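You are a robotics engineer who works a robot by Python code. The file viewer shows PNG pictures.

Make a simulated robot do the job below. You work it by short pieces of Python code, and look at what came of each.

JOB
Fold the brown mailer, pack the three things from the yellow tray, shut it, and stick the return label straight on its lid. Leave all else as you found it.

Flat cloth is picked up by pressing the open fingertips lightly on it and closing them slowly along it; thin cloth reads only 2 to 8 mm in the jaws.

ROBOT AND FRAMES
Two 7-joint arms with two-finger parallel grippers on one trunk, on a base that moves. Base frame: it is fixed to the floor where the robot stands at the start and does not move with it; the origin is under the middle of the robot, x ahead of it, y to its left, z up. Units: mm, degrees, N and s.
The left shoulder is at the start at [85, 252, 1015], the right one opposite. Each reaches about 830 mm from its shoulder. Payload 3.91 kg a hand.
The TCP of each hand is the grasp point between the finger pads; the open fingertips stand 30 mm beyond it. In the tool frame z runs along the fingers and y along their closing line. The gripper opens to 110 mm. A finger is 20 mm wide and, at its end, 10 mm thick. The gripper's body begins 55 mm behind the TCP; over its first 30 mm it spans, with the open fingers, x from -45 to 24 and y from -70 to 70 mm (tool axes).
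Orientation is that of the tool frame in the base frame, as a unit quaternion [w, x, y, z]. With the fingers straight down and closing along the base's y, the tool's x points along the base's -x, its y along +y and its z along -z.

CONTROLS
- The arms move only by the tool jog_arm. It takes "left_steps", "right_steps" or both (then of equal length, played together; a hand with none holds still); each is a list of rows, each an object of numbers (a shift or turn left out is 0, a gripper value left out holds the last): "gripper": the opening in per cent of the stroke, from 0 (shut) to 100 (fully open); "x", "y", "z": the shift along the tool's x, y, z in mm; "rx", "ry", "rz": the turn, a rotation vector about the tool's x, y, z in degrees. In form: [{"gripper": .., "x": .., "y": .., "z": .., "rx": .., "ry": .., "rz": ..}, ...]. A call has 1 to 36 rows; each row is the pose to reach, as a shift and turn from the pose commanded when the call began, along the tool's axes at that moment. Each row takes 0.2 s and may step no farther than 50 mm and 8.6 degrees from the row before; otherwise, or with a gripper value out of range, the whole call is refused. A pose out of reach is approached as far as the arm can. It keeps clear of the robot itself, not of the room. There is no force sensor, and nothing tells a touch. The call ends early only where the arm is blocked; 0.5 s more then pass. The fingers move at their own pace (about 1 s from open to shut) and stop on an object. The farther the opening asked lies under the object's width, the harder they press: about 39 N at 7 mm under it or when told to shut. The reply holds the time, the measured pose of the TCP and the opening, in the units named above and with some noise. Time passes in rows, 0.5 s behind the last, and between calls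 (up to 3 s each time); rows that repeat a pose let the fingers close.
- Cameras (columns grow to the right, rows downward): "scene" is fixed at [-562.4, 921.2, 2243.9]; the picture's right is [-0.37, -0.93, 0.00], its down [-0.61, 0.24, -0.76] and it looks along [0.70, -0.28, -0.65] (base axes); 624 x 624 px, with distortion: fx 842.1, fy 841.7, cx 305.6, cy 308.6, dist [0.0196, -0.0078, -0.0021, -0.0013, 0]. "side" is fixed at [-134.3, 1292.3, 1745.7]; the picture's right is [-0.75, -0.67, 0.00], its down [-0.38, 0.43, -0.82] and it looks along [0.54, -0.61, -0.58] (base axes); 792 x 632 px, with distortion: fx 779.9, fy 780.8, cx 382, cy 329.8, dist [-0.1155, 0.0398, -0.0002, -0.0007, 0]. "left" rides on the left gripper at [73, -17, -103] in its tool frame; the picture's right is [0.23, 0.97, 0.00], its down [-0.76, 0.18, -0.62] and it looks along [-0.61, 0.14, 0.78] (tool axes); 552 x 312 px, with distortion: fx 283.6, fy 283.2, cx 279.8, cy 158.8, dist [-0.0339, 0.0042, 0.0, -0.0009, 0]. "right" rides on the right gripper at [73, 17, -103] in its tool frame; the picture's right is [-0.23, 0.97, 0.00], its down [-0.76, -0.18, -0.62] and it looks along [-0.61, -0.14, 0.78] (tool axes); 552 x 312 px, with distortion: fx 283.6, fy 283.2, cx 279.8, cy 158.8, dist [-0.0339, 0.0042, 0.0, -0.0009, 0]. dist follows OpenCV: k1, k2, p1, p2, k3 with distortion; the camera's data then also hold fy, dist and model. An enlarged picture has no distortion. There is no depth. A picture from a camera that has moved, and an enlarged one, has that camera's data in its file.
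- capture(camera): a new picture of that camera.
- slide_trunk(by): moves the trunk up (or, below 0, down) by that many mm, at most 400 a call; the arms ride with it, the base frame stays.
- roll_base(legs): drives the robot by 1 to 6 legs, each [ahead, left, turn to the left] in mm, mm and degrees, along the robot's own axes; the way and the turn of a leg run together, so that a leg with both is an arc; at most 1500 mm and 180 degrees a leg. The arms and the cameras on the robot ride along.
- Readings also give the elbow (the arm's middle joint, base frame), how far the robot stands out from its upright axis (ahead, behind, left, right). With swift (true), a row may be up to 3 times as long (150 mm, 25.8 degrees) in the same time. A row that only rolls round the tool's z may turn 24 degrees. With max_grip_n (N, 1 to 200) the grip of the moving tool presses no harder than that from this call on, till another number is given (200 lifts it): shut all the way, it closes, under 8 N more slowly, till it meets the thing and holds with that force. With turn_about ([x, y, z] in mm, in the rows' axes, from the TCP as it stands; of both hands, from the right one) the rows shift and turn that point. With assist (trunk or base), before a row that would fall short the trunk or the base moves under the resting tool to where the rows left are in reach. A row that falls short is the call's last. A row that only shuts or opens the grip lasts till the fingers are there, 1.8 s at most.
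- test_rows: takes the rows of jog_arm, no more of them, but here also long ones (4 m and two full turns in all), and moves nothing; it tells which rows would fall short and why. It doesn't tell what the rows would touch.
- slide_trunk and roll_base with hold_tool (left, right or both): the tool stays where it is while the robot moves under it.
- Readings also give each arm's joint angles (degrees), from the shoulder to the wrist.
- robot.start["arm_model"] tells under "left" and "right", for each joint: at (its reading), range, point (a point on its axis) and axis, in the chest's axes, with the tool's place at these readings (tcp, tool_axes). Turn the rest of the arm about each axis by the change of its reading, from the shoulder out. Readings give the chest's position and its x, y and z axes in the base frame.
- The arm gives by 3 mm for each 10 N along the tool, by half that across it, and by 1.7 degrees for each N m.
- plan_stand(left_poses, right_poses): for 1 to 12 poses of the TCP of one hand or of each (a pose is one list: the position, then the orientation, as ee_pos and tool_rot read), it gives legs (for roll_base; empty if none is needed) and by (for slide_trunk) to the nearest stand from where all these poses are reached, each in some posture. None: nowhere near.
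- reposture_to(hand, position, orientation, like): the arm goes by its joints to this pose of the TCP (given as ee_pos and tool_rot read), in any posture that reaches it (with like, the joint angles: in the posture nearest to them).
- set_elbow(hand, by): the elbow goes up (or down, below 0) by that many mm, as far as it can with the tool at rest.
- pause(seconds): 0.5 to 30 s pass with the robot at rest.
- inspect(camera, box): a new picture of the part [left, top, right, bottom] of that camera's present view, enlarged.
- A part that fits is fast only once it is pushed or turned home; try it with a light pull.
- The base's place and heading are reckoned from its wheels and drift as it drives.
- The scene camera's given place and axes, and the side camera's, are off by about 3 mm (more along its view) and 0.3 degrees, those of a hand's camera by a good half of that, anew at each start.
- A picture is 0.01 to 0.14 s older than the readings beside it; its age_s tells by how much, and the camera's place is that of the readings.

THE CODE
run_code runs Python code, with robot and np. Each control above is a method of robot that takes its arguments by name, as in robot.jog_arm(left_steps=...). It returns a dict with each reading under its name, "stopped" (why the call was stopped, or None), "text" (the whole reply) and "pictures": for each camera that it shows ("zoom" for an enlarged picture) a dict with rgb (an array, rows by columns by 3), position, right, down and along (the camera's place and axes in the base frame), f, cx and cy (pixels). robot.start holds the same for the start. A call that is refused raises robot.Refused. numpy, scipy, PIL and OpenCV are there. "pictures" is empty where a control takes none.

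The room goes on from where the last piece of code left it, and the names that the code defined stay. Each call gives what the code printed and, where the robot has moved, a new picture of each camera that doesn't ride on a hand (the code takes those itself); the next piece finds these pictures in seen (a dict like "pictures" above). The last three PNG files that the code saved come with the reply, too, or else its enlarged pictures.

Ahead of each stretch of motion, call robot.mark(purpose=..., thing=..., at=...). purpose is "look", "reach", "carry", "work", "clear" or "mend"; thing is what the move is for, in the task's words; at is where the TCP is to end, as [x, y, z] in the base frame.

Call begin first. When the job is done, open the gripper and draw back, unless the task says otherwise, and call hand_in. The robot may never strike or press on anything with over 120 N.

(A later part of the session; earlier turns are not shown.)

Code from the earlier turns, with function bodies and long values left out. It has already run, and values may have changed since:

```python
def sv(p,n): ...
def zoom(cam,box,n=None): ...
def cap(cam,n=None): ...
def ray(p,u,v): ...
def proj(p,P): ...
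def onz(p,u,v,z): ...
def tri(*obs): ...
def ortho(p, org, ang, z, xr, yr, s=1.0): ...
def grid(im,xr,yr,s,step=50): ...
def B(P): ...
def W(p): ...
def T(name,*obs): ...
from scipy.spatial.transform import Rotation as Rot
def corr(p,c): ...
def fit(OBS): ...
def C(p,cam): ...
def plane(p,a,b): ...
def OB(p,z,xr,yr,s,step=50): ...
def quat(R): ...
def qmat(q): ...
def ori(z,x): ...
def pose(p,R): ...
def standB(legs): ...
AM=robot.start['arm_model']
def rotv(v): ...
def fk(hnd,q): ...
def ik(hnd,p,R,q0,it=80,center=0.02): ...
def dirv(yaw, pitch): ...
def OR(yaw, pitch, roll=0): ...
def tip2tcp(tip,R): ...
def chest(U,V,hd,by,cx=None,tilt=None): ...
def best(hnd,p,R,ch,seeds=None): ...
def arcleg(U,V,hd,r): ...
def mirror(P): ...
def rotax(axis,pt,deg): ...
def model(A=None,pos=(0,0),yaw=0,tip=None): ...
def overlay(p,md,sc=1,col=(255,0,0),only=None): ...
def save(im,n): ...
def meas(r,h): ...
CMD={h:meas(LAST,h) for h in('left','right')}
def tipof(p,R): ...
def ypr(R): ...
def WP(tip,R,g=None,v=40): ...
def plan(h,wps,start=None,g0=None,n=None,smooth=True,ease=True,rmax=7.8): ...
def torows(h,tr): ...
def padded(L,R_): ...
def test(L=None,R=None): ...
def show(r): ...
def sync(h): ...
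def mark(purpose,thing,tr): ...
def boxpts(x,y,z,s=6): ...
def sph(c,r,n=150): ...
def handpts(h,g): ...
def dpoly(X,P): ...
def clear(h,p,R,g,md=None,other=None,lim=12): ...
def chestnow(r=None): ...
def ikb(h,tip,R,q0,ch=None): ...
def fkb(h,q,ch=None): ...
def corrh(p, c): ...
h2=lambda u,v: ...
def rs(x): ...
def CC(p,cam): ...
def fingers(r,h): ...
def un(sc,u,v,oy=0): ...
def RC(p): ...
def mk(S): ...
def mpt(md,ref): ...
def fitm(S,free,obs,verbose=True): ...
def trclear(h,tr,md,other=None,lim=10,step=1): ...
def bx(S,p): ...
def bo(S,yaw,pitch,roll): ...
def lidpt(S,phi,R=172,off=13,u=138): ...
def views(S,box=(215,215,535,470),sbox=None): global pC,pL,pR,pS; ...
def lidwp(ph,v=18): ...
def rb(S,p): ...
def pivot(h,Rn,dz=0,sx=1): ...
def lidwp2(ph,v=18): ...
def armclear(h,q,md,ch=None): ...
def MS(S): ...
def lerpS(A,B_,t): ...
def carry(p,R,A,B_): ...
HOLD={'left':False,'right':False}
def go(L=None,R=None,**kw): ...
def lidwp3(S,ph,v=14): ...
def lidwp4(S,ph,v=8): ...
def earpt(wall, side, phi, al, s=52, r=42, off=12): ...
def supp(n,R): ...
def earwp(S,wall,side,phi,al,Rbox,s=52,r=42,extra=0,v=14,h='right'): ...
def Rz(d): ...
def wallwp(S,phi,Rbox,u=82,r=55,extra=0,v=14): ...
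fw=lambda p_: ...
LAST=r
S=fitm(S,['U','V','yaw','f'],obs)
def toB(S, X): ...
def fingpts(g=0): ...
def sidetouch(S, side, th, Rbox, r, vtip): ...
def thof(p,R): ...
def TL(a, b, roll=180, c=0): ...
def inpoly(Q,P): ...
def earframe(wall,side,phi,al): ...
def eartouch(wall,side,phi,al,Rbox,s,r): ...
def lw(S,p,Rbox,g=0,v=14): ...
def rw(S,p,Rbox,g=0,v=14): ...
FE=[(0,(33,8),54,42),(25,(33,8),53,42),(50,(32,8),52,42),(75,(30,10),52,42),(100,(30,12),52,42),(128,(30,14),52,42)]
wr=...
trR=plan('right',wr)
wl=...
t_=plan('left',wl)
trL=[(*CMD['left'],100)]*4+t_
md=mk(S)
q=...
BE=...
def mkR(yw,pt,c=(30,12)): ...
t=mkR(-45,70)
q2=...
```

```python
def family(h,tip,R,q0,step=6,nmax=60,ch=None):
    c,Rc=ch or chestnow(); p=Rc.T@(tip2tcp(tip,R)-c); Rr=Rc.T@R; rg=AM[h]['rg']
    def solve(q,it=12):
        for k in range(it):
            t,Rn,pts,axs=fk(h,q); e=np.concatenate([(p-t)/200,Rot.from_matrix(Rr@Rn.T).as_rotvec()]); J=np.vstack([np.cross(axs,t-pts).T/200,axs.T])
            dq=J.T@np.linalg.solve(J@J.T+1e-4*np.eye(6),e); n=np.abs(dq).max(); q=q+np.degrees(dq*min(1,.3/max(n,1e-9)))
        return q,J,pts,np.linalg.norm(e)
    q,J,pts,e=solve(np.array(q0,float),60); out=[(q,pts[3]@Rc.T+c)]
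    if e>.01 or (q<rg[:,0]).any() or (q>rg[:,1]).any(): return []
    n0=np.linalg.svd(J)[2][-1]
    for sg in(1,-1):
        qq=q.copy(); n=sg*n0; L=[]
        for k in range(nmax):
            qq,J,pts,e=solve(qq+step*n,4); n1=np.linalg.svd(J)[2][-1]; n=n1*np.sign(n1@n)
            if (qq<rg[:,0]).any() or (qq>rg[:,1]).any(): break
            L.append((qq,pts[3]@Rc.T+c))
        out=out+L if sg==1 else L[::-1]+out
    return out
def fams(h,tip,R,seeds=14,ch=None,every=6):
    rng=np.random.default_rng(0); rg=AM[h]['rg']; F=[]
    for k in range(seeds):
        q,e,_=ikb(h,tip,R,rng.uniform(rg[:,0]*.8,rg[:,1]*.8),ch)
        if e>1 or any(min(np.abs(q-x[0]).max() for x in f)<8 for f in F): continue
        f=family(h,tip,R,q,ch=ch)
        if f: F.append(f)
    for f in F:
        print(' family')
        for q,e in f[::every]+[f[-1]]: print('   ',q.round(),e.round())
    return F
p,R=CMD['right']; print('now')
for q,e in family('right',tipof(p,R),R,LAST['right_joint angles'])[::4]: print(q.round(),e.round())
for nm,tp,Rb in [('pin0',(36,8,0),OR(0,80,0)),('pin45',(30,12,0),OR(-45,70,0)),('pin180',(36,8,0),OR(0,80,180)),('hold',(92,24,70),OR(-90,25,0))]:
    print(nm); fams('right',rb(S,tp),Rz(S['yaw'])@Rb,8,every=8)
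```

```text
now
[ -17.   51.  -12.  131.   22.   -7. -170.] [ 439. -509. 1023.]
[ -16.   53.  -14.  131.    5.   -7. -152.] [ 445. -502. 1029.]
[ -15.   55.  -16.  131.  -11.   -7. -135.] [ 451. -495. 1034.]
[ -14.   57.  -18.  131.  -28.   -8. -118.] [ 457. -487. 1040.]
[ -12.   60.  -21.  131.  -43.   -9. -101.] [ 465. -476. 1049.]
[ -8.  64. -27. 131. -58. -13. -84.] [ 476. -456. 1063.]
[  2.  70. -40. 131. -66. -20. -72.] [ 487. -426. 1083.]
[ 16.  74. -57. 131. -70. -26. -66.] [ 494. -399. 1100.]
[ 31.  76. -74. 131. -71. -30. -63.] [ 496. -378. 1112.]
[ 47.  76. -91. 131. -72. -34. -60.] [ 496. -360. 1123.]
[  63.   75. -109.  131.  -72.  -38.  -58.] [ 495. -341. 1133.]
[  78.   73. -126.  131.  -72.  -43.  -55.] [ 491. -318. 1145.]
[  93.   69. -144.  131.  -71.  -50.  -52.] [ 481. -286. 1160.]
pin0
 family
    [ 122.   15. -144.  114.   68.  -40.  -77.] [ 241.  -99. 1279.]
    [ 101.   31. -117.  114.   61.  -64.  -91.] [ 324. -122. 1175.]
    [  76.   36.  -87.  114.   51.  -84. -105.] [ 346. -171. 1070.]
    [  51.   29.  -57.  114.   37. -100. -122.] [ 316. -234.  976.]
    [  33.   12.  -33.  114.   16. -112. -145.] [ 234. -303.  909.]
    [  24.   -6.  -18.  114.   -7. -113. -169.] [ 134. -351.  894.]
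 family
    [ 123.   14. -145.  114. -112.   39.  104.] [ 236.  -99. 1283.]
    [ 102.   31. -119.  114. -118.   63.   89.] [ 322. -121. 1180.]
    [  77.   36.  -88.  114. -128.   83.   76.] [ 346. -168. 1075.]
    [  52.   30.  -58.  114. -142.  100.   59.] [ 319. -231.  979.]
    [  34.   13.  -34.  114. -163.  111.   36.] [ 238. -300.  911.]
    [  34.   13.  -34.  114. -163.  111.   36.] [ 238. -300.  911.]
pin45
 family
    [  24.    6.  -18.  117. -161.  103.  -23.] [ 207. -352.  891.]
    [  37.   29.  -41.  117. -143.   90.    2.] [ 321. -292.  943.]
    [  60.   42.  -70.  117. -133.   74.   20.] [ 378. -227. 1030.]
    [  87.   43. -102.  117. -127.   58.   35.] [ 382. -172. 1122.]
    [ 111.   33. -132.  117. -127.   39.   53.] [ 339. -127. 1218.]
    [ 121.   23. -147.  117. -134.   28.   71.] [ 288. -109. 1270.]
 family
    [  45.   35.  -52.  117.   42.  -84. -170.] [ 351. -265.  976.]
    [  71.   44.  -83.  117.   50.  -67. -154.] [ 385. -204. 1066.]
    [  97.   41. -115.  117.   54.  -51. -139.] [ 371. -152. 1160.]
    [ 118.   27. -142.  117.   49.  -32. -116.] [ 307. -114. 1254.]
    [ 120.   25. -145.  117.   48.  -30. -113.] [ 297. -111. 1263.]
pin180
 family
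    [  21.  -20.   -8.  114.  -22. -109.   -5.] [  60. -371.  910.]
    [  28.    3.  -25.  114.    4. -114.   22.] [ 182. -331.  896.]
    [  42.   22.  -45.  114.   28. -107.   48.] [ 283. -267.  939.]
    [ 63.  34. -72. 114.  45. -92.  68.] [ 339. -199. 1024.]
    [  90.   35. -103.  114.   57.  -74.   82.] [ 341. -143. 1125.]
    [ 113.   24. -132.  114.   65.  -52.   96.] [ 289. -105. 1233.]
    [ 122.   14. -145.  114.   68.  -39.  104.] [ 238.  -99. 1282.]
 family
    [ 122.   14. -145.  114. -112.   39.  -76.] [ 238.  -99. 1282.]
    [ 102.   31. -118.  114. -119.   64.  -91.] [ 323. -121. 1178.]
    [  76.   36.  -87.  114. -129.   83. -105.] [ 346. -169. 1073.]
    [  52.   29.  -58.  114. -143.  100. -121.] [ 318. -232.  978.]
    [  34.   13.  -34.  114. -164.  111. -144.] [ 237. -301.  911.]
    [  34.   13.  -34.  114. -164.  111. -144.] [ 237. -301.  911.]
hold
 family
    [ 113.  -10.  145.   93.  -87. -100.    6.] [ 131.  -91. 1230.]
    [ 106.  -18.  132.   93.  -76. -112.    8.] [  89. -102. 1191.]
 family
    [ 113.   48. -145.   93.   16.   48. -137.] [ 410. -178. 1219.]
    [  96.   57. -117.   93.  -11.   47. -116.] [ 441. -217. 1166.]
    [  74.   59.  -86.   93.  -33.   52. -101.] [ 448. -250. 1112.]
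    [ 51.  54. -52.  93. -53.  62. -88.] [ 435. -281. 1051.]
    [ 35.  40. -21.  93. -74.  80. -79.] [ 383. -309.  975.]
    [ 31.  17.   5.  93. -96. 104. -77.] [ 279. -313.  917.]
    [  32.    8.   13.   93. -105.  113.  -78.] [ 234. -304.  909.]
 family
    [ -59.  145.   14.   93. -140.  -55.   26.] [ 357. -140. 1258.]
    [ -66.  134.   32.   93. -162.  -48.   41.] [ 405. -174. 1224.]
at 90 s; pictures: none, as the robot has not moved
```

```python
def qpath(h,tr,q0=None,md=None,other=None,lim=8,pr=True,ch=None):
    q=np.array(LAST[h+'_joint angles'] if q0 is None else q0,float); c,Rc=ch or chestnow(); rg=AM[h]['rg']
    for i,(p,R,g) in enumerate(tr):
        pp=Rc.T@(p-c); Rr=Rc.T@R
        for k in range(25):
            t,Rn,pts,axs=fk(h,q); e=np.concatenate([(pp-t)/200,Rot.from_matrix(Rr@Rn.T).as_rotvec()]); J=np.vstack([np.cross(axs,t-pts).T/200,axs.T])
            dq=J.T@np.linalg.solve(J@J.T+1e-3*np.eye(6),e); n=np.abs(dq).max(); q=np.clip(q+np.degrees(dq*min(1,.1/max(n,1e-9))),rg[:,0],rg[:,1])
        if pr:
            m=md(i) if callable(md) else md; o=other[min(i,len(other)-1)] if isinstance(other,list) else other
            print(i,tipof(p,R).round(),q.round(),'' if np.linalg.norm(e)<.01 else 'ERR',(pts[3]@Rc.T+c).round(),clear(h,p,R,g,m,o,lim) if m else '',armclear(h,q,m,ch) if m else '')
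    return q
def mkR(yw,pt,c=(30,12)):
    wr=[]
    for th,y_,p_,r_,vt in [(85,-28,19,60,-50),(68,-22,21,66,-45)]:
        Rb=OR(y_,p_,0); wr.append(rw(S,sidetouch(S,1,th,Rb,r_,vt),Rb,0,14))
    hz={80:4,70:5.6,65:6.3,60:7,75:4.8}[pt]-5.5
    wr+= [rw(S,(200,-35,72),OR(-16,25,0),0,24),rw(S,(238,-5,132),OR(-12,35,0),0,42),rw(S,(195,14,176),OR(-15,44,0),20,45),rw(S,(80,14,150),OR(yw,pt-10,0),80,45),rw(S,(c[0]+2,c[1],70),OR(yw,pt,0),100,40),rw(S,(*c,15),OR(yw,pt,0),100,28),rw(S,(*c,hz),OR(yw,pt,0),100,9)]
    return plan('right',wr)
t=mkR(-20,75,(34,10)); qpath('right',t,md=mk(S))
wl=[lw(S,(-36,8,25),TL(10,0),85,18),lw(S,(-110,40,65),TL(8,8),30,40),lw(S,(-172,105,82),TL(7,14),0,40),lw(S,(-184,140,58),TL(7,14),0,25),lw(S,(-180,141,24),TL(7,14),0,18)]
trL=[(*CMD['left'],100)]*4+plan('left',wl); qpath('left',trL,md=mk(S),other=t)
test(trL,t)
```

```text
0 [ 137. -103.   60.] [-12.  62. -22. 131. -46. -13. -96.]  [ 470. -471. 1057.] {'fing-efR': 0, 'fing-oR': 4} {}
1 [ 153. -100.   60.] [-13.  63. -22. 133. -44. -18. -96.]  [ 475. -469. 1065.] {'fing-efR': 0, 'fing-oR': 0, 'fing-iR': 1} {}
2 [167. -94.  57.] [-13.  64. -22. 133. -42. -23. -96.]  [ 478. -467. 1069.] {'fing-efR': 7, 'fing-oR': 0, 'fing-iR': 0} {}
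3 [189. -88.  61.] [-15.  68. -20. 134. -39. -26. -94.]  [ 487. -460. 1087.] {'fing-oR': 1, 'fing-iR': 1} {}
4 [212. -80.  71.] [-17.  73. -16. 135. -35. -29. -91.]  [ 498. -448. 1114.] {'fing-iR': 7} {}
5 [235. -65.  95.] [-19.  86. -11. 138. -25. -34. -86.]  [ 513. -405. 1178.] {} {}
6 [249. -47. 130.] [-13. 105. -13. 140. -17. -37. -72.]  [ 503. -349. 1273.] {} {}
7 [227. -34. 166.] [-12. 119.  -5. 142.  -1. -34. -71.]  [ 471. -310. 1342.] {} {}
8 [189. -32. 175.] [-17. 133.   4. 142.  11. -33. -68.]  [ 421. -266. 1390.] {} {}
9 [144. -35. 168.] [-21. 147.  12. 141.  23. -30. -65.]  [ 354. -222. 1422.] {} {}
10 [102. -40. 156.] [-29. 147.  27. 137.  50. -34. -86.] ERR [ 346. -194. 1399.] {} {}
11 [ 75. -44. 136.] [-39. 147.  38. 132.  63. -42. -97.]  [ 341. -165. 1360.] {} {}
12 [ 53. -49.  97.] [ -53.  147.   48.  127.   64.  -50. -102.]  [ 337. -138. 1300.] {} {}
13 [ 46. -50.  61.] [ -63.  147.   54.  123.   64.  -55. -105.] ERR [ 335. -127. 1254.] {} {}
14 [ 45. -50.  30.] [ -66.  147.   53.  120.   59.  -53. -103.] ERR [ 335. -125. 1236.] {} {}
15 [ 45. -50.  11.] [ -66.  147.   50.  118.   57.  -51. -101.] ERR [ 336. -126. 1235.] {'fing-base': 6} {}
16 [ 45. -50.   1.] [ -66.  147.   49.  117.   55.  -50. -100.] ERR [ 336. -126. 1234.] {'fing-bench': -2, 'fing-base': 0} {}
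17 [ 45. -50.  -1.] [ -66.  147.   49.  117.   55.  -50. -100.] ERR [ 336. -126. 1234.] {'fing-bench': -3, 'fing-base': 0} {}
0 [-21. -59.  -2.] [ 72.   4. -84.  92.  46. -93.  81.]  [-325. -157. 1031.] {'fing-bench': -3, 'fing-base': 0} {}
1 [-21. -59.  -2.] [ 72.   4. -84.  92.  46. -93.  81.]  [-325. -157. 1031.] {'fing-bench': -3, 'fing-base': 0} {}
2 [-21. -59.  -2.] [ 72.   4. -84.  92.  46. -93.  81.]  [-325. -157. 1031.] {'fing-bench': -3, 'fing-base': 0} {}
3 [-21. -59.  -2.] [ 72.   4. -84.  92.  46. -93.  81.]  [-325. -157. 1031.] {'fing-bench': -3, 'fing-base': 0} {}
4 [-21. -59.   8.] [ 73.   4. -83.  93.  46. -94.  83.]  [-324. -156. 1033.] {'fing-bench': 6, 'fing-base': 3} {}
5 [-22. -58.  25.] [ 73.   4. -81.  94.  47. -98.  88.]  [-321. -153. 1037.] {} {}
6 [-43. -52.  43.] [ 74.   9. -78.  99.  49. -97.  87.]  [-351. -153. 1040.] {} {}
7 [-82. -40.  59.] [ 74.  16. -74. 105.  52. -95.  84.]  [-396. -158. 1045.] {} {}
8 [-115.  -23.   70.] [ 74.  23. -71. 106.  56. -92.  79.]  [-431. -165. 1052.] {} {}
9 [-148.    4.   79.] [ 74.  27. -67. 104.  60. -89.  73.]  [-458. -172. 1061.] {} {}
10 [-169.   30.   82.] [ 74.  30. -65. 100.  63. -86.  67.]  [-470. -175. 1066.] {} {}
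11 [-179.   53.   68.] [ 75.  29. -65.  94.  63. -83.  62.]  [-466. -174. 1066.] {} {}
12 [-182.   60.   52.] [ 74.  28. -66.  91.  62. -81.  60.]  [-463. -175. 1061.] {} {}
13 [-180.   61.   34.] [ 72.  28. -66.  90.  61. -80.  59.]  [-459. -177. 1054.] {} {'arm-yellow': 22}
14 [-178.   61.   24.] [ 72.  27. -67.  89.  61. -78.  59.]  [-456. -178. 1050.] {} {'arm-yellow': 21}
right hand would fall short: row 15, 16, 17, 18 (row 15: joint 1, 2 at its end (1 is at the shoulder); short by 21.0 mm and 0.0 degrees; another posture of the arm reaches the last pose; with assist the robot looks for a place from which the rows are in reach)
at 90 s; pictures: scene, side
```

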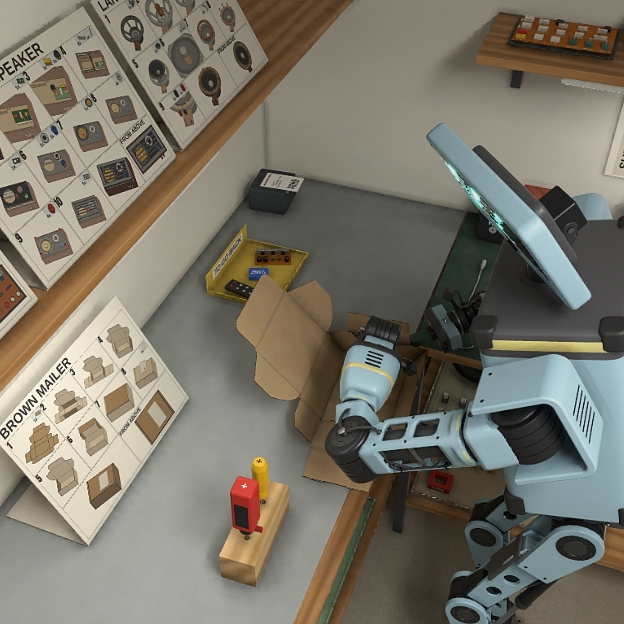

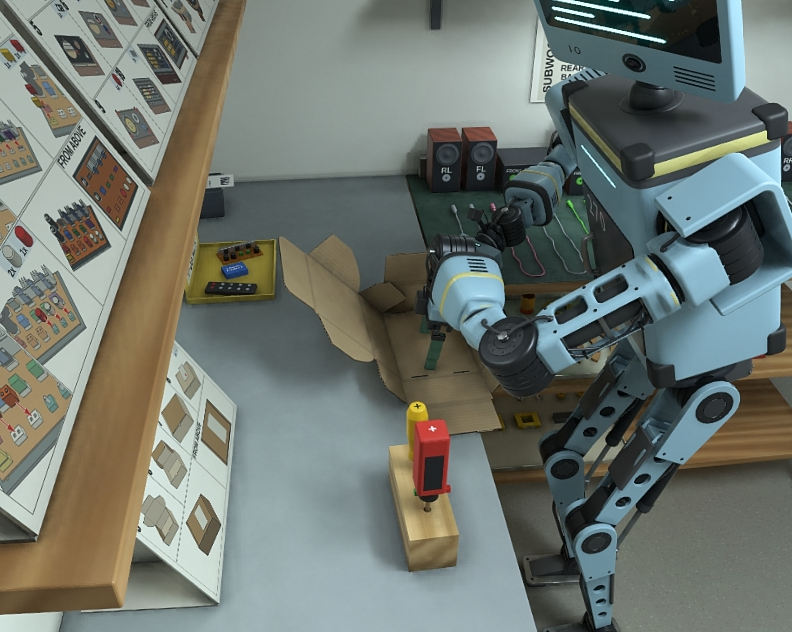

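```python
def mkR(yw,pt,c=(30,12)):
    wr=[]
    for th,y_,p_,r_,vt in [(85,-33,17,62,-54),(68,-33,17,74,-62)]:
        Rb=OR(y_,p_,0); wr.append(rw(S,sidetouch(S,1,th,Rb,r_,vt),Rb,0,14))
    hz={80:4,70:5.6,65:6.3,60:7,75:4.8}[pt]-5.5
    wr+= [rw(S,(176,-88,76),OR(-32,17,0),0,20),rw(S,(158,-92,104),OR(-28,17,0),0,28),rw(S,(112,-45,116),OR(-22,24,0),10,40),rw(S,(55,5,112),OR(yw,40,0),60,45),rw(S,(c[0]+2,c[1]+4,70),OR(yw,pt-10,0),100,40),rw(S,(*c,15),OR(yw,pt,0),100,28),rw(S,(*c,hz),OR(yw,pt,0),100,9)]
    return plan('right',wr)
t=mkR(-15,70,(34,12)); qpath('right',t,md=mk(S),other=trL)
test(trL,t)
```

```text
0 [ 136. -104.   61.] [-14.  61. -19. 131. -48.  -9. -95.]  [ 468. -477. 1054.] {'fing-efR': 0, 'fing-oR': 4} {}
1 [ 150. -105.   62.] [-18.  60. -14. 130. -49.  -5. -94.]  [ 468. -488. 1058.] {'fing-efR': 0, 'fing-oR': 0, 'fing-iR': 2} {}
2 [ 163. -107.   64.] [-22.  59.  -8. 130. -50.  -2. -93.]  [ 466. -502. 1061.] {'fing-efR': 5, 'fing-oR': 0, 'fing-iR': 0} {}
3 [ 176. -112.   66.] [-27.  57.  -2. 130. -50.   2. -93.]  [ 462. -518. 1063.] {'fing-oR': 0, 'fing-iR': 0} {}
4 [ 191. -127.   71.] [-34.  53.   6. 131. -50.   6. -94.]  [ 454. -547. 1070.] {'fing-iR': 3} {}
5 [ 193. -137.   83.] [-39.  53.   9. 134. -50.   4. -93.]  [ 454. -559. 1082.] {} {}
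6 [ 176. -140.  105.] [-41.  60.   6. 141. -49. -10. -93.]  [ 473. -537. 1103.] {} {}
7 [ 149. -118.  114.] [ -20.   72.  -16.  144.  -35.  -30. -100.] ERR [ 496. -457. 1109.] {} {}
8 [120. -92. 116.] [   5.   65.  -34.  144.  -13.  -44. -119.] ERR [ 476. -420. 1060.] {} {}
9 [ 90. -69. 115.] [  21.   54.  -42.  144.    1.  -61. -130.] ERR [ 437. -376. 1007.] {} {}
10 [ 67. -54. 112.] [  31.   44.  -45.  143.    7.  -77. -134.]  [ 394. -334.  975.] {} {}
11 [ 56. -49. 104.] [  37.   39.  -46.  140.   15.  -86. -136.]  [ 371. -304.  968.] {} {}
12 [ 49. -45.  86.] [  40.   35.  -47.  135.   21.  -91. -137.]  [ 352. -285.  965.] {} {}
13 [ 46. -44.  65.] [  42.   33.  -48.  130.   25.  -95. -139.]  [ 338. -273.  962.] {} {}
14 [ 45. -47.  33.] [  42.   31.  -49.  125.   27.  -95. -140.]  [ 331. -273.  958.] {} {}
15 [ 44. -48.  12.] [  42.   30.  -50.  121.   28.  -95. -141.]  [ 325. -272.  955.] {'fing-base': 6} {}
16 [ 44. -48.   2.] [  41.   30.  -50.  120.   27.  -93. -141.]  [ 325. -276.  953.] {'fing-bench': -2, 'fing-base': 1} {}
17 [ 44. -48.   0.] [  41.   30.  -50.  120.   27.  -93. -141.]  [ 325. -276.  953.] {'fing-bench': -3, 'fing-base': 0} {}
right hand would fall short: row 8, 9, 10, 11, 12, 13, 14, 15 (row 8: joint 4 at its end (1 is at the shoulder); short by 10.0 mm and 1.0 degrees; another posture of the arm reaches the last pose; with assist the robot looks for a place from which the rows are in reach)
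at 90 s; pictures: scene, side
```

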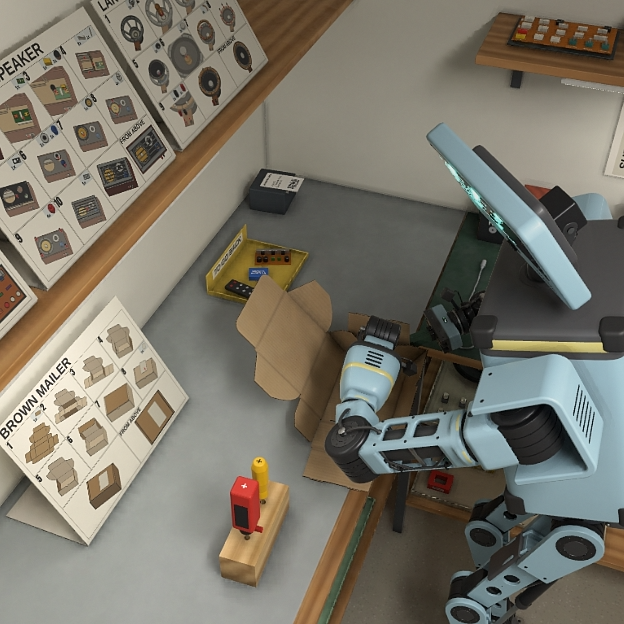

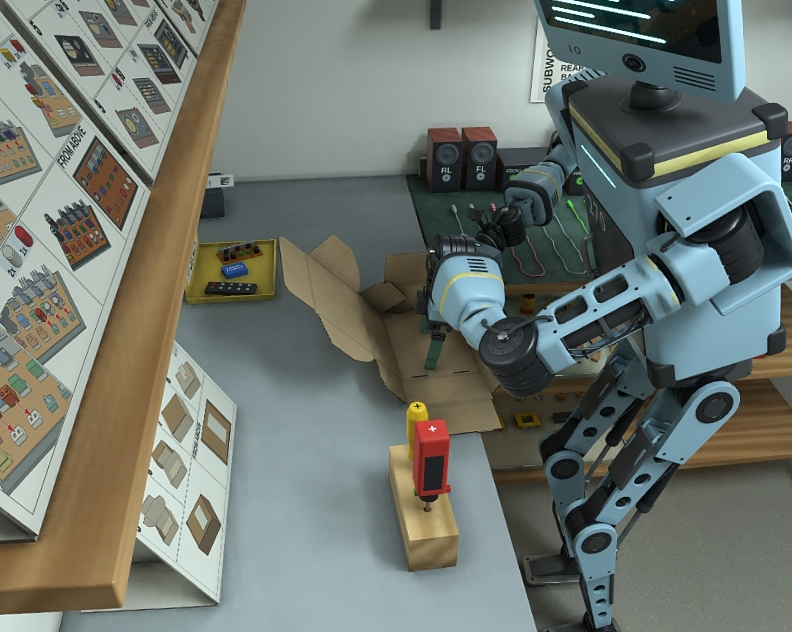

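```python
def mkR(yw,pt,c=(30,12)):
    wr=[]
    for th,y_,p_,r_,vt in [(85,-33,17,62,-54),(68,-33,17,74,-62)]:
        Rb=OR(y_,p_,0); wr.append(rw(S,sidetouch(S,1,th,Rb,r_,vt),Rb,0,14))
    hz={80:4,70:5.6,65:6.3,60:7,75:4.8}[pt]-5.5
    wr+= [rw(S,(176,-88,76),OR(-32,16,0),0,20),rw(S,(156,-92,102),OR(-31,12,0),0,28),rw(S,(100,-52,108),OR(-29,14,0),0,40),rw(S,(42,12,106),OR(-22,33,0),50,45),rw(S,(c[0]-2,c[1]+8,66),OR(yw,pt-12,0),100,40),rw(S,(*c,15),OR(yw,pt,0),100,28),rw(S,(*c,hz),OR(yw,pt,0),100,9)]
    return plan('right',wr)
t=mkR(-15,70,(34,12)); qpath('right',t,md=mk({**S,'oR':60,'efR':85,'ebR':80}),other=trL,lim=12)
test(trL,t)
```

```text
0 [ 136. -104.   61.] [-14.  61. -19. 131. -48.  -9. -95.]  [ 468. -477. 1054.] {'fing-efR': 0, 'fing-oR': 1, 'fing-iR': 7} {}
1 [ 150. -105.   62.] [-18.  60. -14. 130. -49.  -5. -94.]  [ 468. -488. 1058.] {'fing-efR': 4, 'fing-oR': 0, 'fing-iR': 0} {}
2 [ 162. -107.   64.] [-22.  59.  -8. 130. -50.  -2. -93.]  [ 466. -502. 1061.] {'fing-oR': 0, 'fing-iR': 0} {}
3 [ 175. -112.   66.] [-26.  57.  -2. 129. -50.   2. -93.]  [ 461. -519. 1062.] {'fing-oR': 0, 'fing-iR': 0} {}
4 [ 191. -126.   71.] [-33.  52.   6. 130. -51.   7. -94.]  [ 449. -551. 1064.] {'fing-oR': 11, 'fing-iR': 8} {}
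5 [ 192. -137.   83.] [-37.  48.  10. 132. -51.   9. -95.]  [ 438. -572. 1065.] {} {}
6 [ 172. -140.  103.] [-37.  48.   7. 136. -52.   5. -96.]  [ 434. -575. 1062.] {} {}
7 [ 138. -122.  107.] [-25.  59.  -9. 139. -50. -12. -95.]  [ 466. -510. 1067.] {'fing-efR': 11} {}
8 [107. -99. 108.] [  -2.   64.  -31.  140.  -35.  -26. -105.]  [ 474. -443. 1056.] {} {}
9 [ 78. -72. 107.] [  19.   59.  -46.  142.  -13.  -42. -121.]  [ 456. -388. 1030.] {} {}
10 [ 56. -51. 107.] [  30.   52.  -51.  141.   -0.  -56. -129.]  [ 427. -345. 1004.] {} {}
11 [ 49. -45. 104.] [  37.   47.  -52.  140.    8.  -68. -132.]  [ 407. -316.  995.] {} {}
12 [ 45. -43.  95.] [  41.   43.  -53.  138.   15.  -77. -133.]  [ 388. -294.  988.] {} {}
13 [ 42. -41.  81.] [  44.   39.  -53.  134.   20.  -84. -133.]  [ 370. -275.  983.] {} {}
14 [ 42. -41.  65.] [  47.   36.  -54.  130.   25.  -90. -133.]  [ 354. -261.  980.] {} {}
15 [ 43. -45.  34.] [  47.   35.  -55.  125.   28.  -91. -135.]  [ 346. -259.  976.] {} {}
16 [ 44. -48.  12.] [  47.   33.  -56.  121.   31.  -92. -136.]  [ 339. -256.  973.] {'fing-bench': 8, 'fing-base': 5} {}
17 [ 44. -48.   2.] [  46.   33.  -56.  120.   30.  -91. -136.]  [ 339. -260.  971.] {'fing-bench': -2, 'fing-base': 1} {}
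18 [ 44. -48.   0.] [  46.   33.  -56.  120.   30.  -90. -136.]  [ 339. -260.  971.] {'fing-bench': -3, 'fing-base': 0} {}
every row is in reach
at 90 s; pictures: scene, side
```

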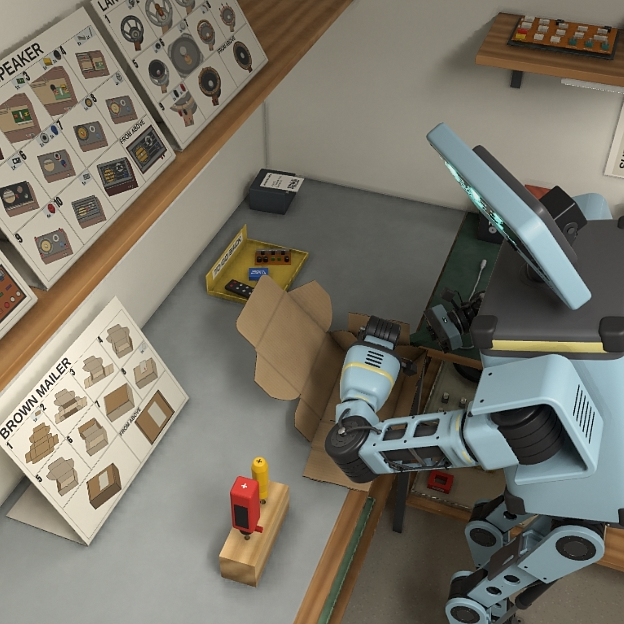

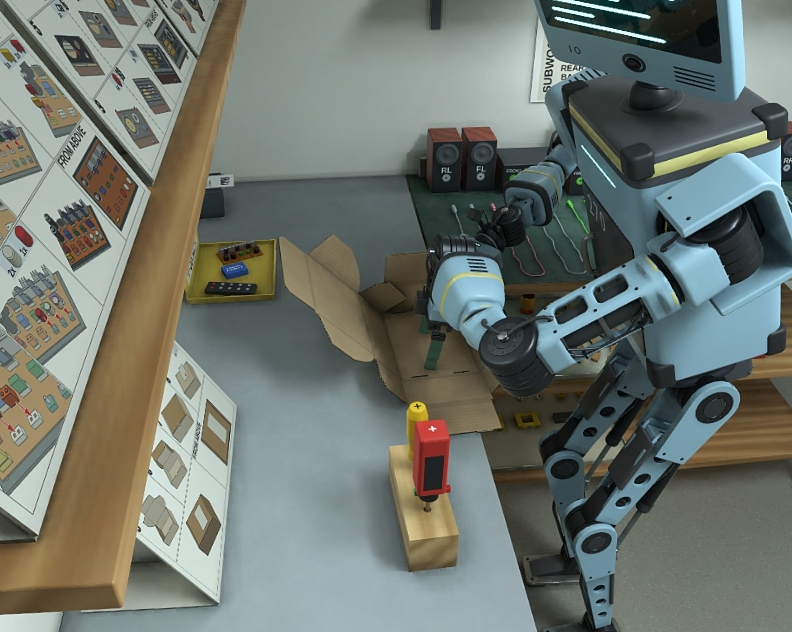

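```python
wl=[lw(S,(-36,8,25),TL(10,0),85,18),lw(S,(-110,40,65),TL(8,6),30,36),lw(S,(-170,105,84),TL(7,11),0,32),lw(S,(-183,139,60),TL(7,12),0,18)]
trL=[(*CMD['left'],100)]*4+plan('left',wl); print(len(trL),len(t))
mark('reach','base of the brown mailer (pin) and its back-left ear',t)
HOLD['left']=False
r=go(trL,t); HOLD['right']=True
print(armclear('left',np.array(LAST['left_joint angles']),mk(S)))
views(S,(215,215,535,470),(200,220,440,460))
```

```text
15 19
left tip [-180.4   59.6   60.1] ypr [ 52.6  76.2 121.1] meas-cmd [0.4 0.7 0.1] [0.2 0.2 0.3] open 0.0 q [ 76.  28. -67.  92.  62. -84.  62.] elb [-459. -167. 1072.]
right tip [ 42.8 -47.8   5.5] ypr [-20.4  69.6   0.1] meas-cmd [-1.5  0.3  5.3] [ 0.3  0.1 -0. ] open 109.5 q [  41.   30.  -50.  120.   27.  -94. -141.] elb [ 322. -275.  953.]
t 95.4 stopped None chest [ -69. -448. 1224.]
{}
at 95 s; pictures: scene, side, a.png, b.png, c.png
```

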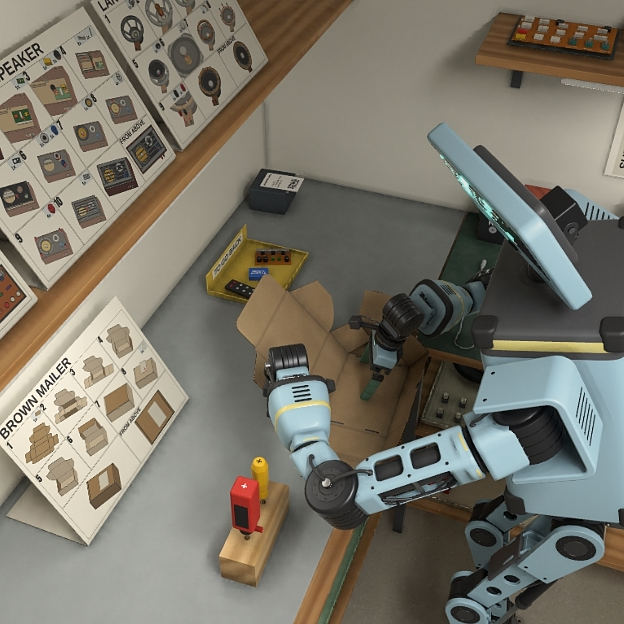

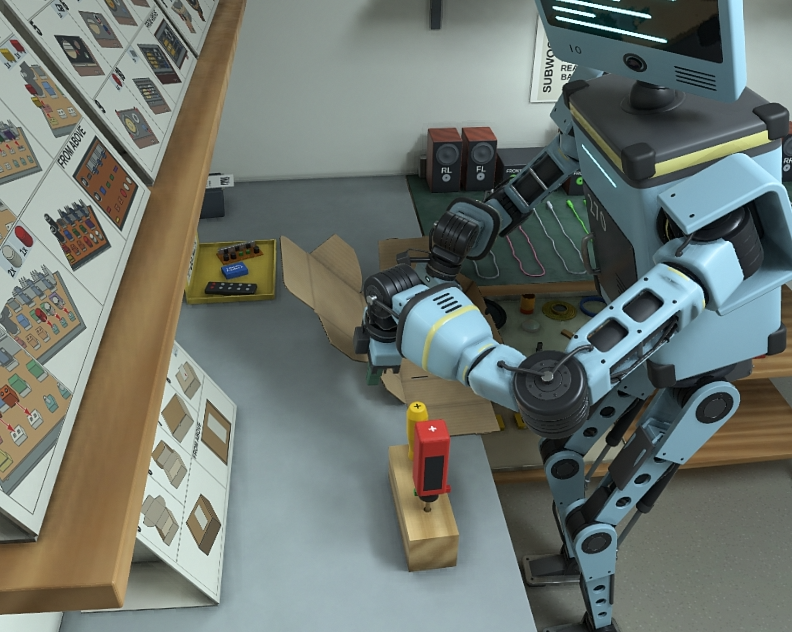

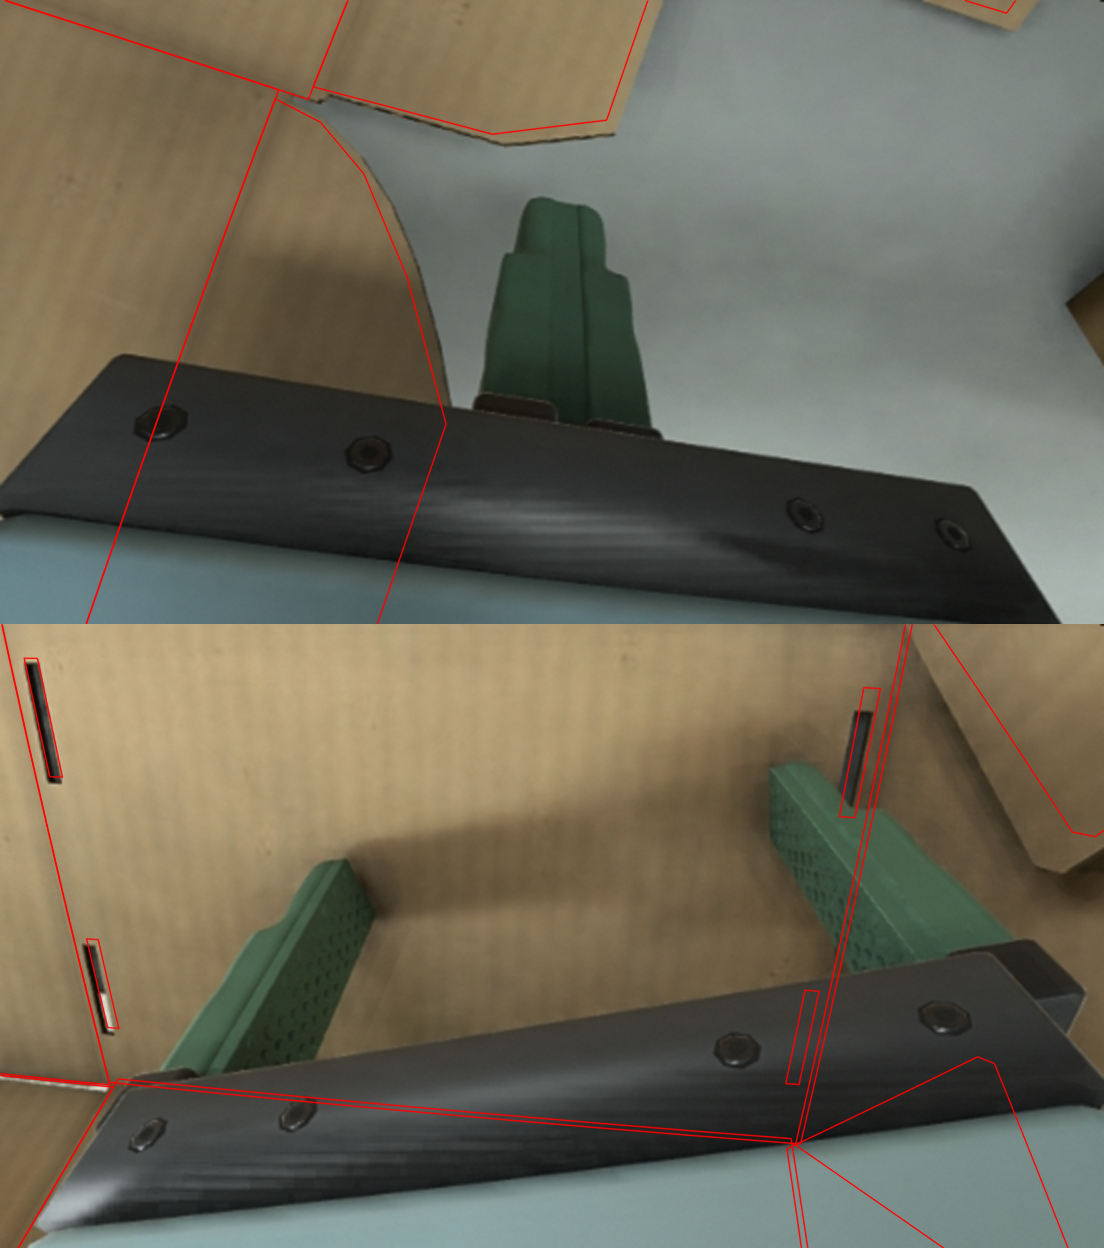

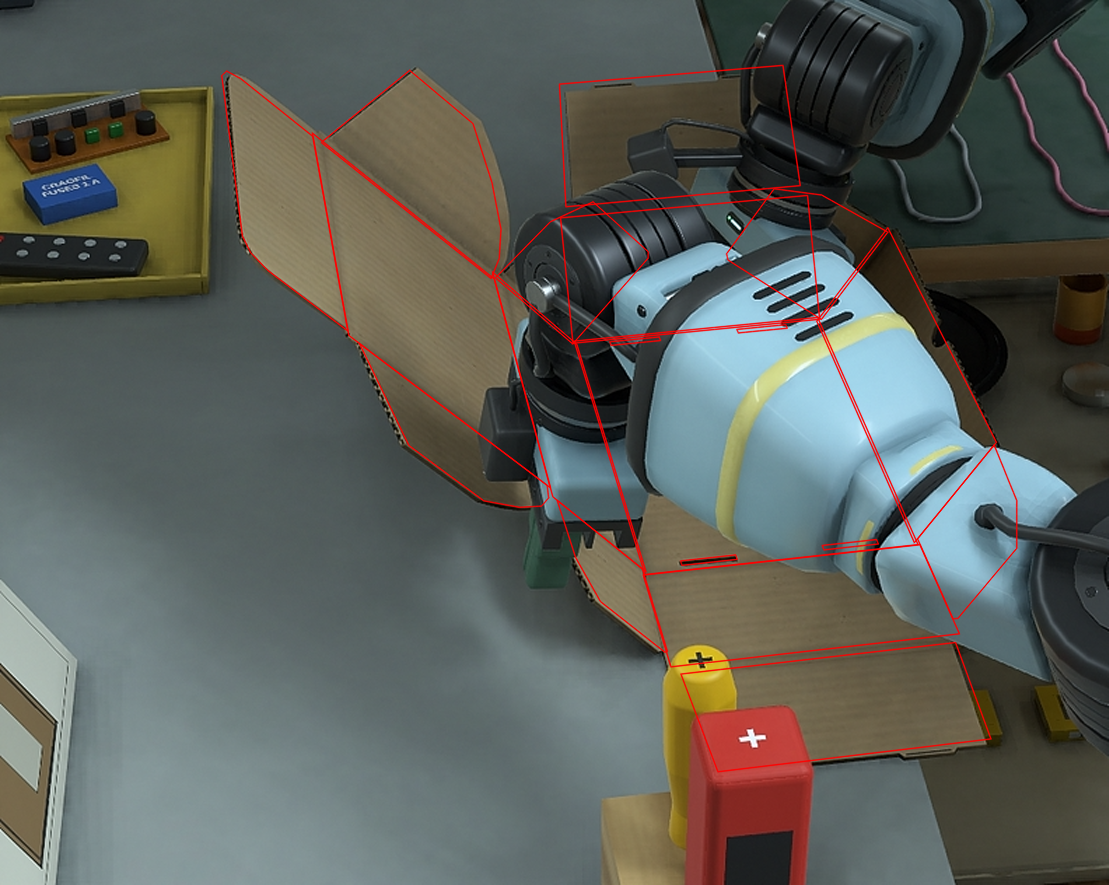

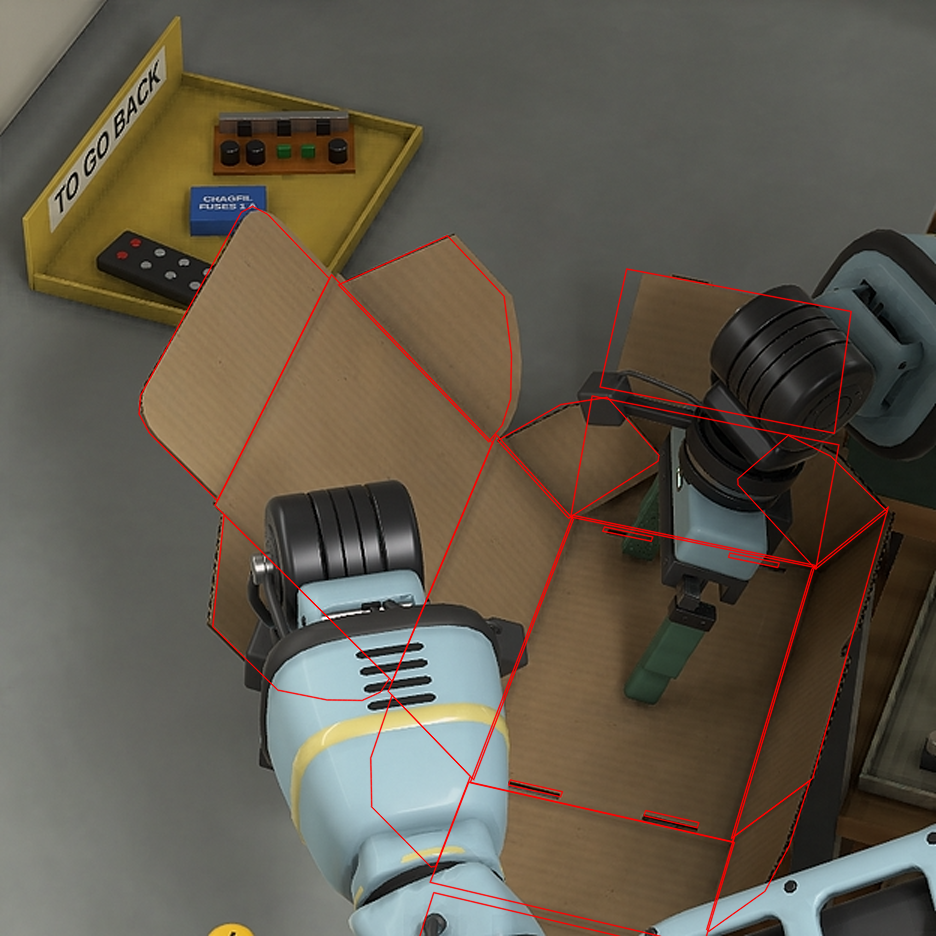

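```python
obs=[(pS,un(1.4,708,560),('sL40',(0,1,2,3))),(pS,un(1.4,567,92),('iR',2)),(pC,un(1.5,643,273),('iR',2)),(pC,un(1.5,536,791),('sL40',(0,1,2,3))),(pC,un(1.5,671,822),('sL-40',(0,1,2,3))),(pC,un(1.5,628,535),('sR40',(0,1,2,3))),(pC,un(1.5,752,559),('sR-40',(0,1,2,3))),
(pL,un(2,505,145),('ebL',4)),(pL,un(2,615,133),('ebL',3)),(pR,un(2,43,722,624),('sL40',(0,1,2,3))),(pR,un(2,99,989,624),('sL-40',(0,1,2,3))),(pC,un(1.5,891,510),('f',2)),(pS,un(1.4,892,230),('f',2)),(pR,un(2,1050,872,624),('ebR',(1,2)))]
S=fitm(S,['U','V','yaw','f','b','oR','ebR'],obs)
wl=[]
BE=[(0,(7,13),62,54),(20,(7,13),58,48),(45,(7,14),54,41),(70,(7,15),53,37),(95,(8,17),52,35),(112,(8,19),52,33),(128,(8,20),52,33),(95,(10,17),54,36)]
for i,(al,(a,b),s,r) in enumerate(BE):
    p,c=eartouch(1,-1,S['b']+(2 if 0<al<60 else 0),al,TL(a,b),s,r); print(al,p.round(1),np.round(c))
    if i==0: wl.append(lw(S,p+[-3,6,3],TL(a,b),0,20))
    else: wl.append(lw(S,p,TL(a,b),0,15 if i<7 else 20))
wl+=[lw(S,(-160,30,66),TL(15,14),0,32),lw(S,(-208,-55,56),TL(26,10),0,45),lw(S,(-206,-120,36),TL(33,8),0,35),lw(S,(-176,-121,26),TL(33,8),0,22)]
for i,(al,(a,b),s,r) in enumerate(FE+[(90,(32,10),54,44)]):
    p,c=eartouch(-1,-1,S['f']+(2 if 0<al<60 else 0),al,TL(a,b),s,r); wl.append(lw(S,p,TL(a,b),0,15 if i<6 else 20))
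wl+=[lw(S,(-168,-76,58),TL(40,5),0,28),lw(S,(-176,-112,15),TL(50,0),0,32),lw(S,(-173,-96,-28),TL(54,0),0,26)]
trL=plan('left',wl); print(len(trL))
qpath('left',trL,md=mk(S),other=(*CMD['right'],100)); test(trL,None)
```

```text
{'U': 12.5, 'V': -64.9, 'yaw': 4.5, 'tip': 0, 'b': 49.2, 'l': -1.7, 'dR': 53.2, 'dL': 0.3, 'ebR': 75.6, 'f': 58.7, 'efR': 72, 'oR': 45.3} [1.4 2.1 0.9 0.7 0.4 3.2 5.2 4.  3.4 1.  1.7 0.6 0.9 1.9]
0 [-175.   135.3   22.5] [53. 67.]
20 [-178.7  115.5   32.1] [61. 64.]
45 [-171.8   89.    44.5] [72. 59.]
70 [-147.5   68.    58.2] [73. 52.]
95 [-118.6   60.    62.4] [49. 45.]
112 [-103.2   59.1   60.5] [52. 43.]
128 [-88.9  62.9  57.3] [54. 43.]
95 [-118.3   59.1   64.5] [51. 46.]
38
0 [-179.   61.   45.] [ 74.  27. -67.  90.  62. -82.  60.]  [-456. -172. 1063.] {} {}
1 [-176.   62.   27.] [ 73.  27. -68.  88.  61. -79.  58.]  [-453. -174. 1055.] {} {'arm-yellow': 24}
2 [-175.   55.   27.] [ 73.  27. -68.  90.  61. -79.  59.]  [-456. -177. 1054.] {'fing-ebL': 2} {}
3 [-175.   37.   32.] [ 72.  29. -68.  95.  60. -80.  62.]  [-465. -183. 1053.] {'fing-ebL': 0} {}
4 [-172.   24.   37.] [ 71.  30. -68.  98.  60. -81.  65.]  [-471. -187. 1052.] {'fing-ebL': 0} {}
5 [-166.   11.   44.] [ 71.  31. -68. 102.  60. -82.  67.]  [-474. -189. 1051.] {'fing-ebL': 8} {}
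6 [-158.    2.   50.] [ 71.  30. -68. 104.  59. -83.  69.]  [-472. -188. 1051.] {} {}
7 [-146.   -6.   56.] [ 71.  29. -68. 105.  59. -84.  71.]  [-467. -186. 1050.] {} {}
8 [-132.  -11.   60.] [ 71.  28. -68. 106.  58. -84.  73.]  [-460. -183. 1047.] {} {}
9 [-117.  -14.   62.] [ 71.  27. -68. 106.  57. -84.  75.]  [-452. -181. 1045.] {} {}
10 [-102.  -14.   62.] [ 70.  25. -69. 106.  56. -82.  75.]  [-443. -179. 1041.] {} {}
11 [-85. -11.  58.] [ 70.  23. -69. 104.  56. -81.  75.]  [-431. -177. 1037.] {} {}
12 [-88. -10.  60.] [ 70.  23. -69. 104.  55. -81.  76.]  [-432. -176. 1038.] {} {}
13 [-112.  -16.   65.] [ 70.  26. -69. 109.  54. -83.  77.]  [-451. -182. 1043.] {} {}
14 [-137.  -34.   66.] [ 69.  31. -70. 116.  50. -85.  80.]  [-474. -195. 1044.] {} {}
15 [-160.  -62.   65.] [ 67.  35. -72. 125.  44. -87.  85.]  [-497. -212. 1042.] {} {}
16 [-182. -103.   61.] [ 64.  40. -76. 135.  34. -90.  90.]  [-518. -235. 1036.] {} {}
17 [-190. -142.   55.] [ 60.  41. -81. 142.  22. -95.  95.]  [-521. -252. 1023.] {} {}
18 [-188. -182.   45.] [  55.   39.  -88.  144.    9. -101.   99.] ERR [-512. -267. 1001.] {} {}
19 [-183. -201.   35.] [  52.   37.  -94.  144.   -1. -105.  100.] ERR [-499. -275.  985.] {} {}
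20 [-160. -200.   27.] [  52.   32.  -94.  143.   -1. -106.  100.]  [-475. -269.  972.] {} {}
21 [-147. -193.   28.] [  52.   29.  -93.  141.    0. -107.  100.]  [-461. -262.  969.] {} {}
22 [-146. -180.   35.] [  54.   29.  -91.  140.    3. -106.   99.]  [-460. -255.  973.] {'fing-efL': 0} {}
23 [-147. -167.   43.] [  55.   29.  -89.  140.    6. -106.   98.]  [-462. -249.  979.] {'fing-efL': 0} {}
24 [-143. -154.   49.] [  56.   28.  -86.  139.    9. -106.   97.]  [-458. -241.  983.] {} {}
25 [-136. -144.   56.] [  58.   27.  -84.  138.   12. -105.   96.]  [-452. -234.  986.] {} {}
26 [-124. -136.   61.] [  58.   26.  -82.  136.   15. -105.   96.]  [-444. -227.  987.] {} {}
27 [-110. -129.   64.] [  59.   24.  -81.  134.   16. -104.   96.]  [-434. -223.  986.] {} {}
28 [ -94. -127.   65.] [  59.   22.  -81.  133.   16. -103.   96.]  [-422. -220.  983.] {} {}
29 [ -77. -128.   64.] [  58.   19.  -81.  131.   15. -103.   97.]  [-407. -218.  979.] {} {}
30 [ -84. -128.   65.] [  59.   20.  -82.  132.   14. -104.   97.]  [-410. -218.  981.] {} {}
31 [-110. -128.   67.] [  59.   23.  -83.  134.   14. -106.   96.]  [-428. -220.  986.] {} {}
32 [-137. -141.   63.] [  59.   26.  -88.  138.    6. -108.   97.]  [-445. -228.  987.] {} {}
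33 [-150. -160.   54.] [  57.   26.  -95.  139.   -4. -112.   98.]  [-446. -237.  980.] {} {}
34 [-154. -183.   32.] [  55.   24. -104.  137.  -15. -115.  100.]  [-437. -249.  966.] {'fing-efL': 0} {}
35 [-154. -190.    7.] [  53.   23. -109.  131.  -22. -115.  102.]  [-432. -258.  958.] {} {}
36 [-153. -183.  -16.] [  53.   23. -111.  126.  -25. -111.  105.]  [-432. -261.  955.] {} {}
37 [-152. -174.  -28.] [  53.   23. -111.  123.  -26. -109.  106.]  [-431. -261.  955.] {} {}
left hand would fall short: row 10 (row 10: joint 4 at its end (1 is at the shoulder); short by 44.0 mm and 4.0 degrees; another posture of the arm reaches the last pose; with assist the robot looks for a place from which the rows are in reach)
at 95 s; pictures: scene, side
```

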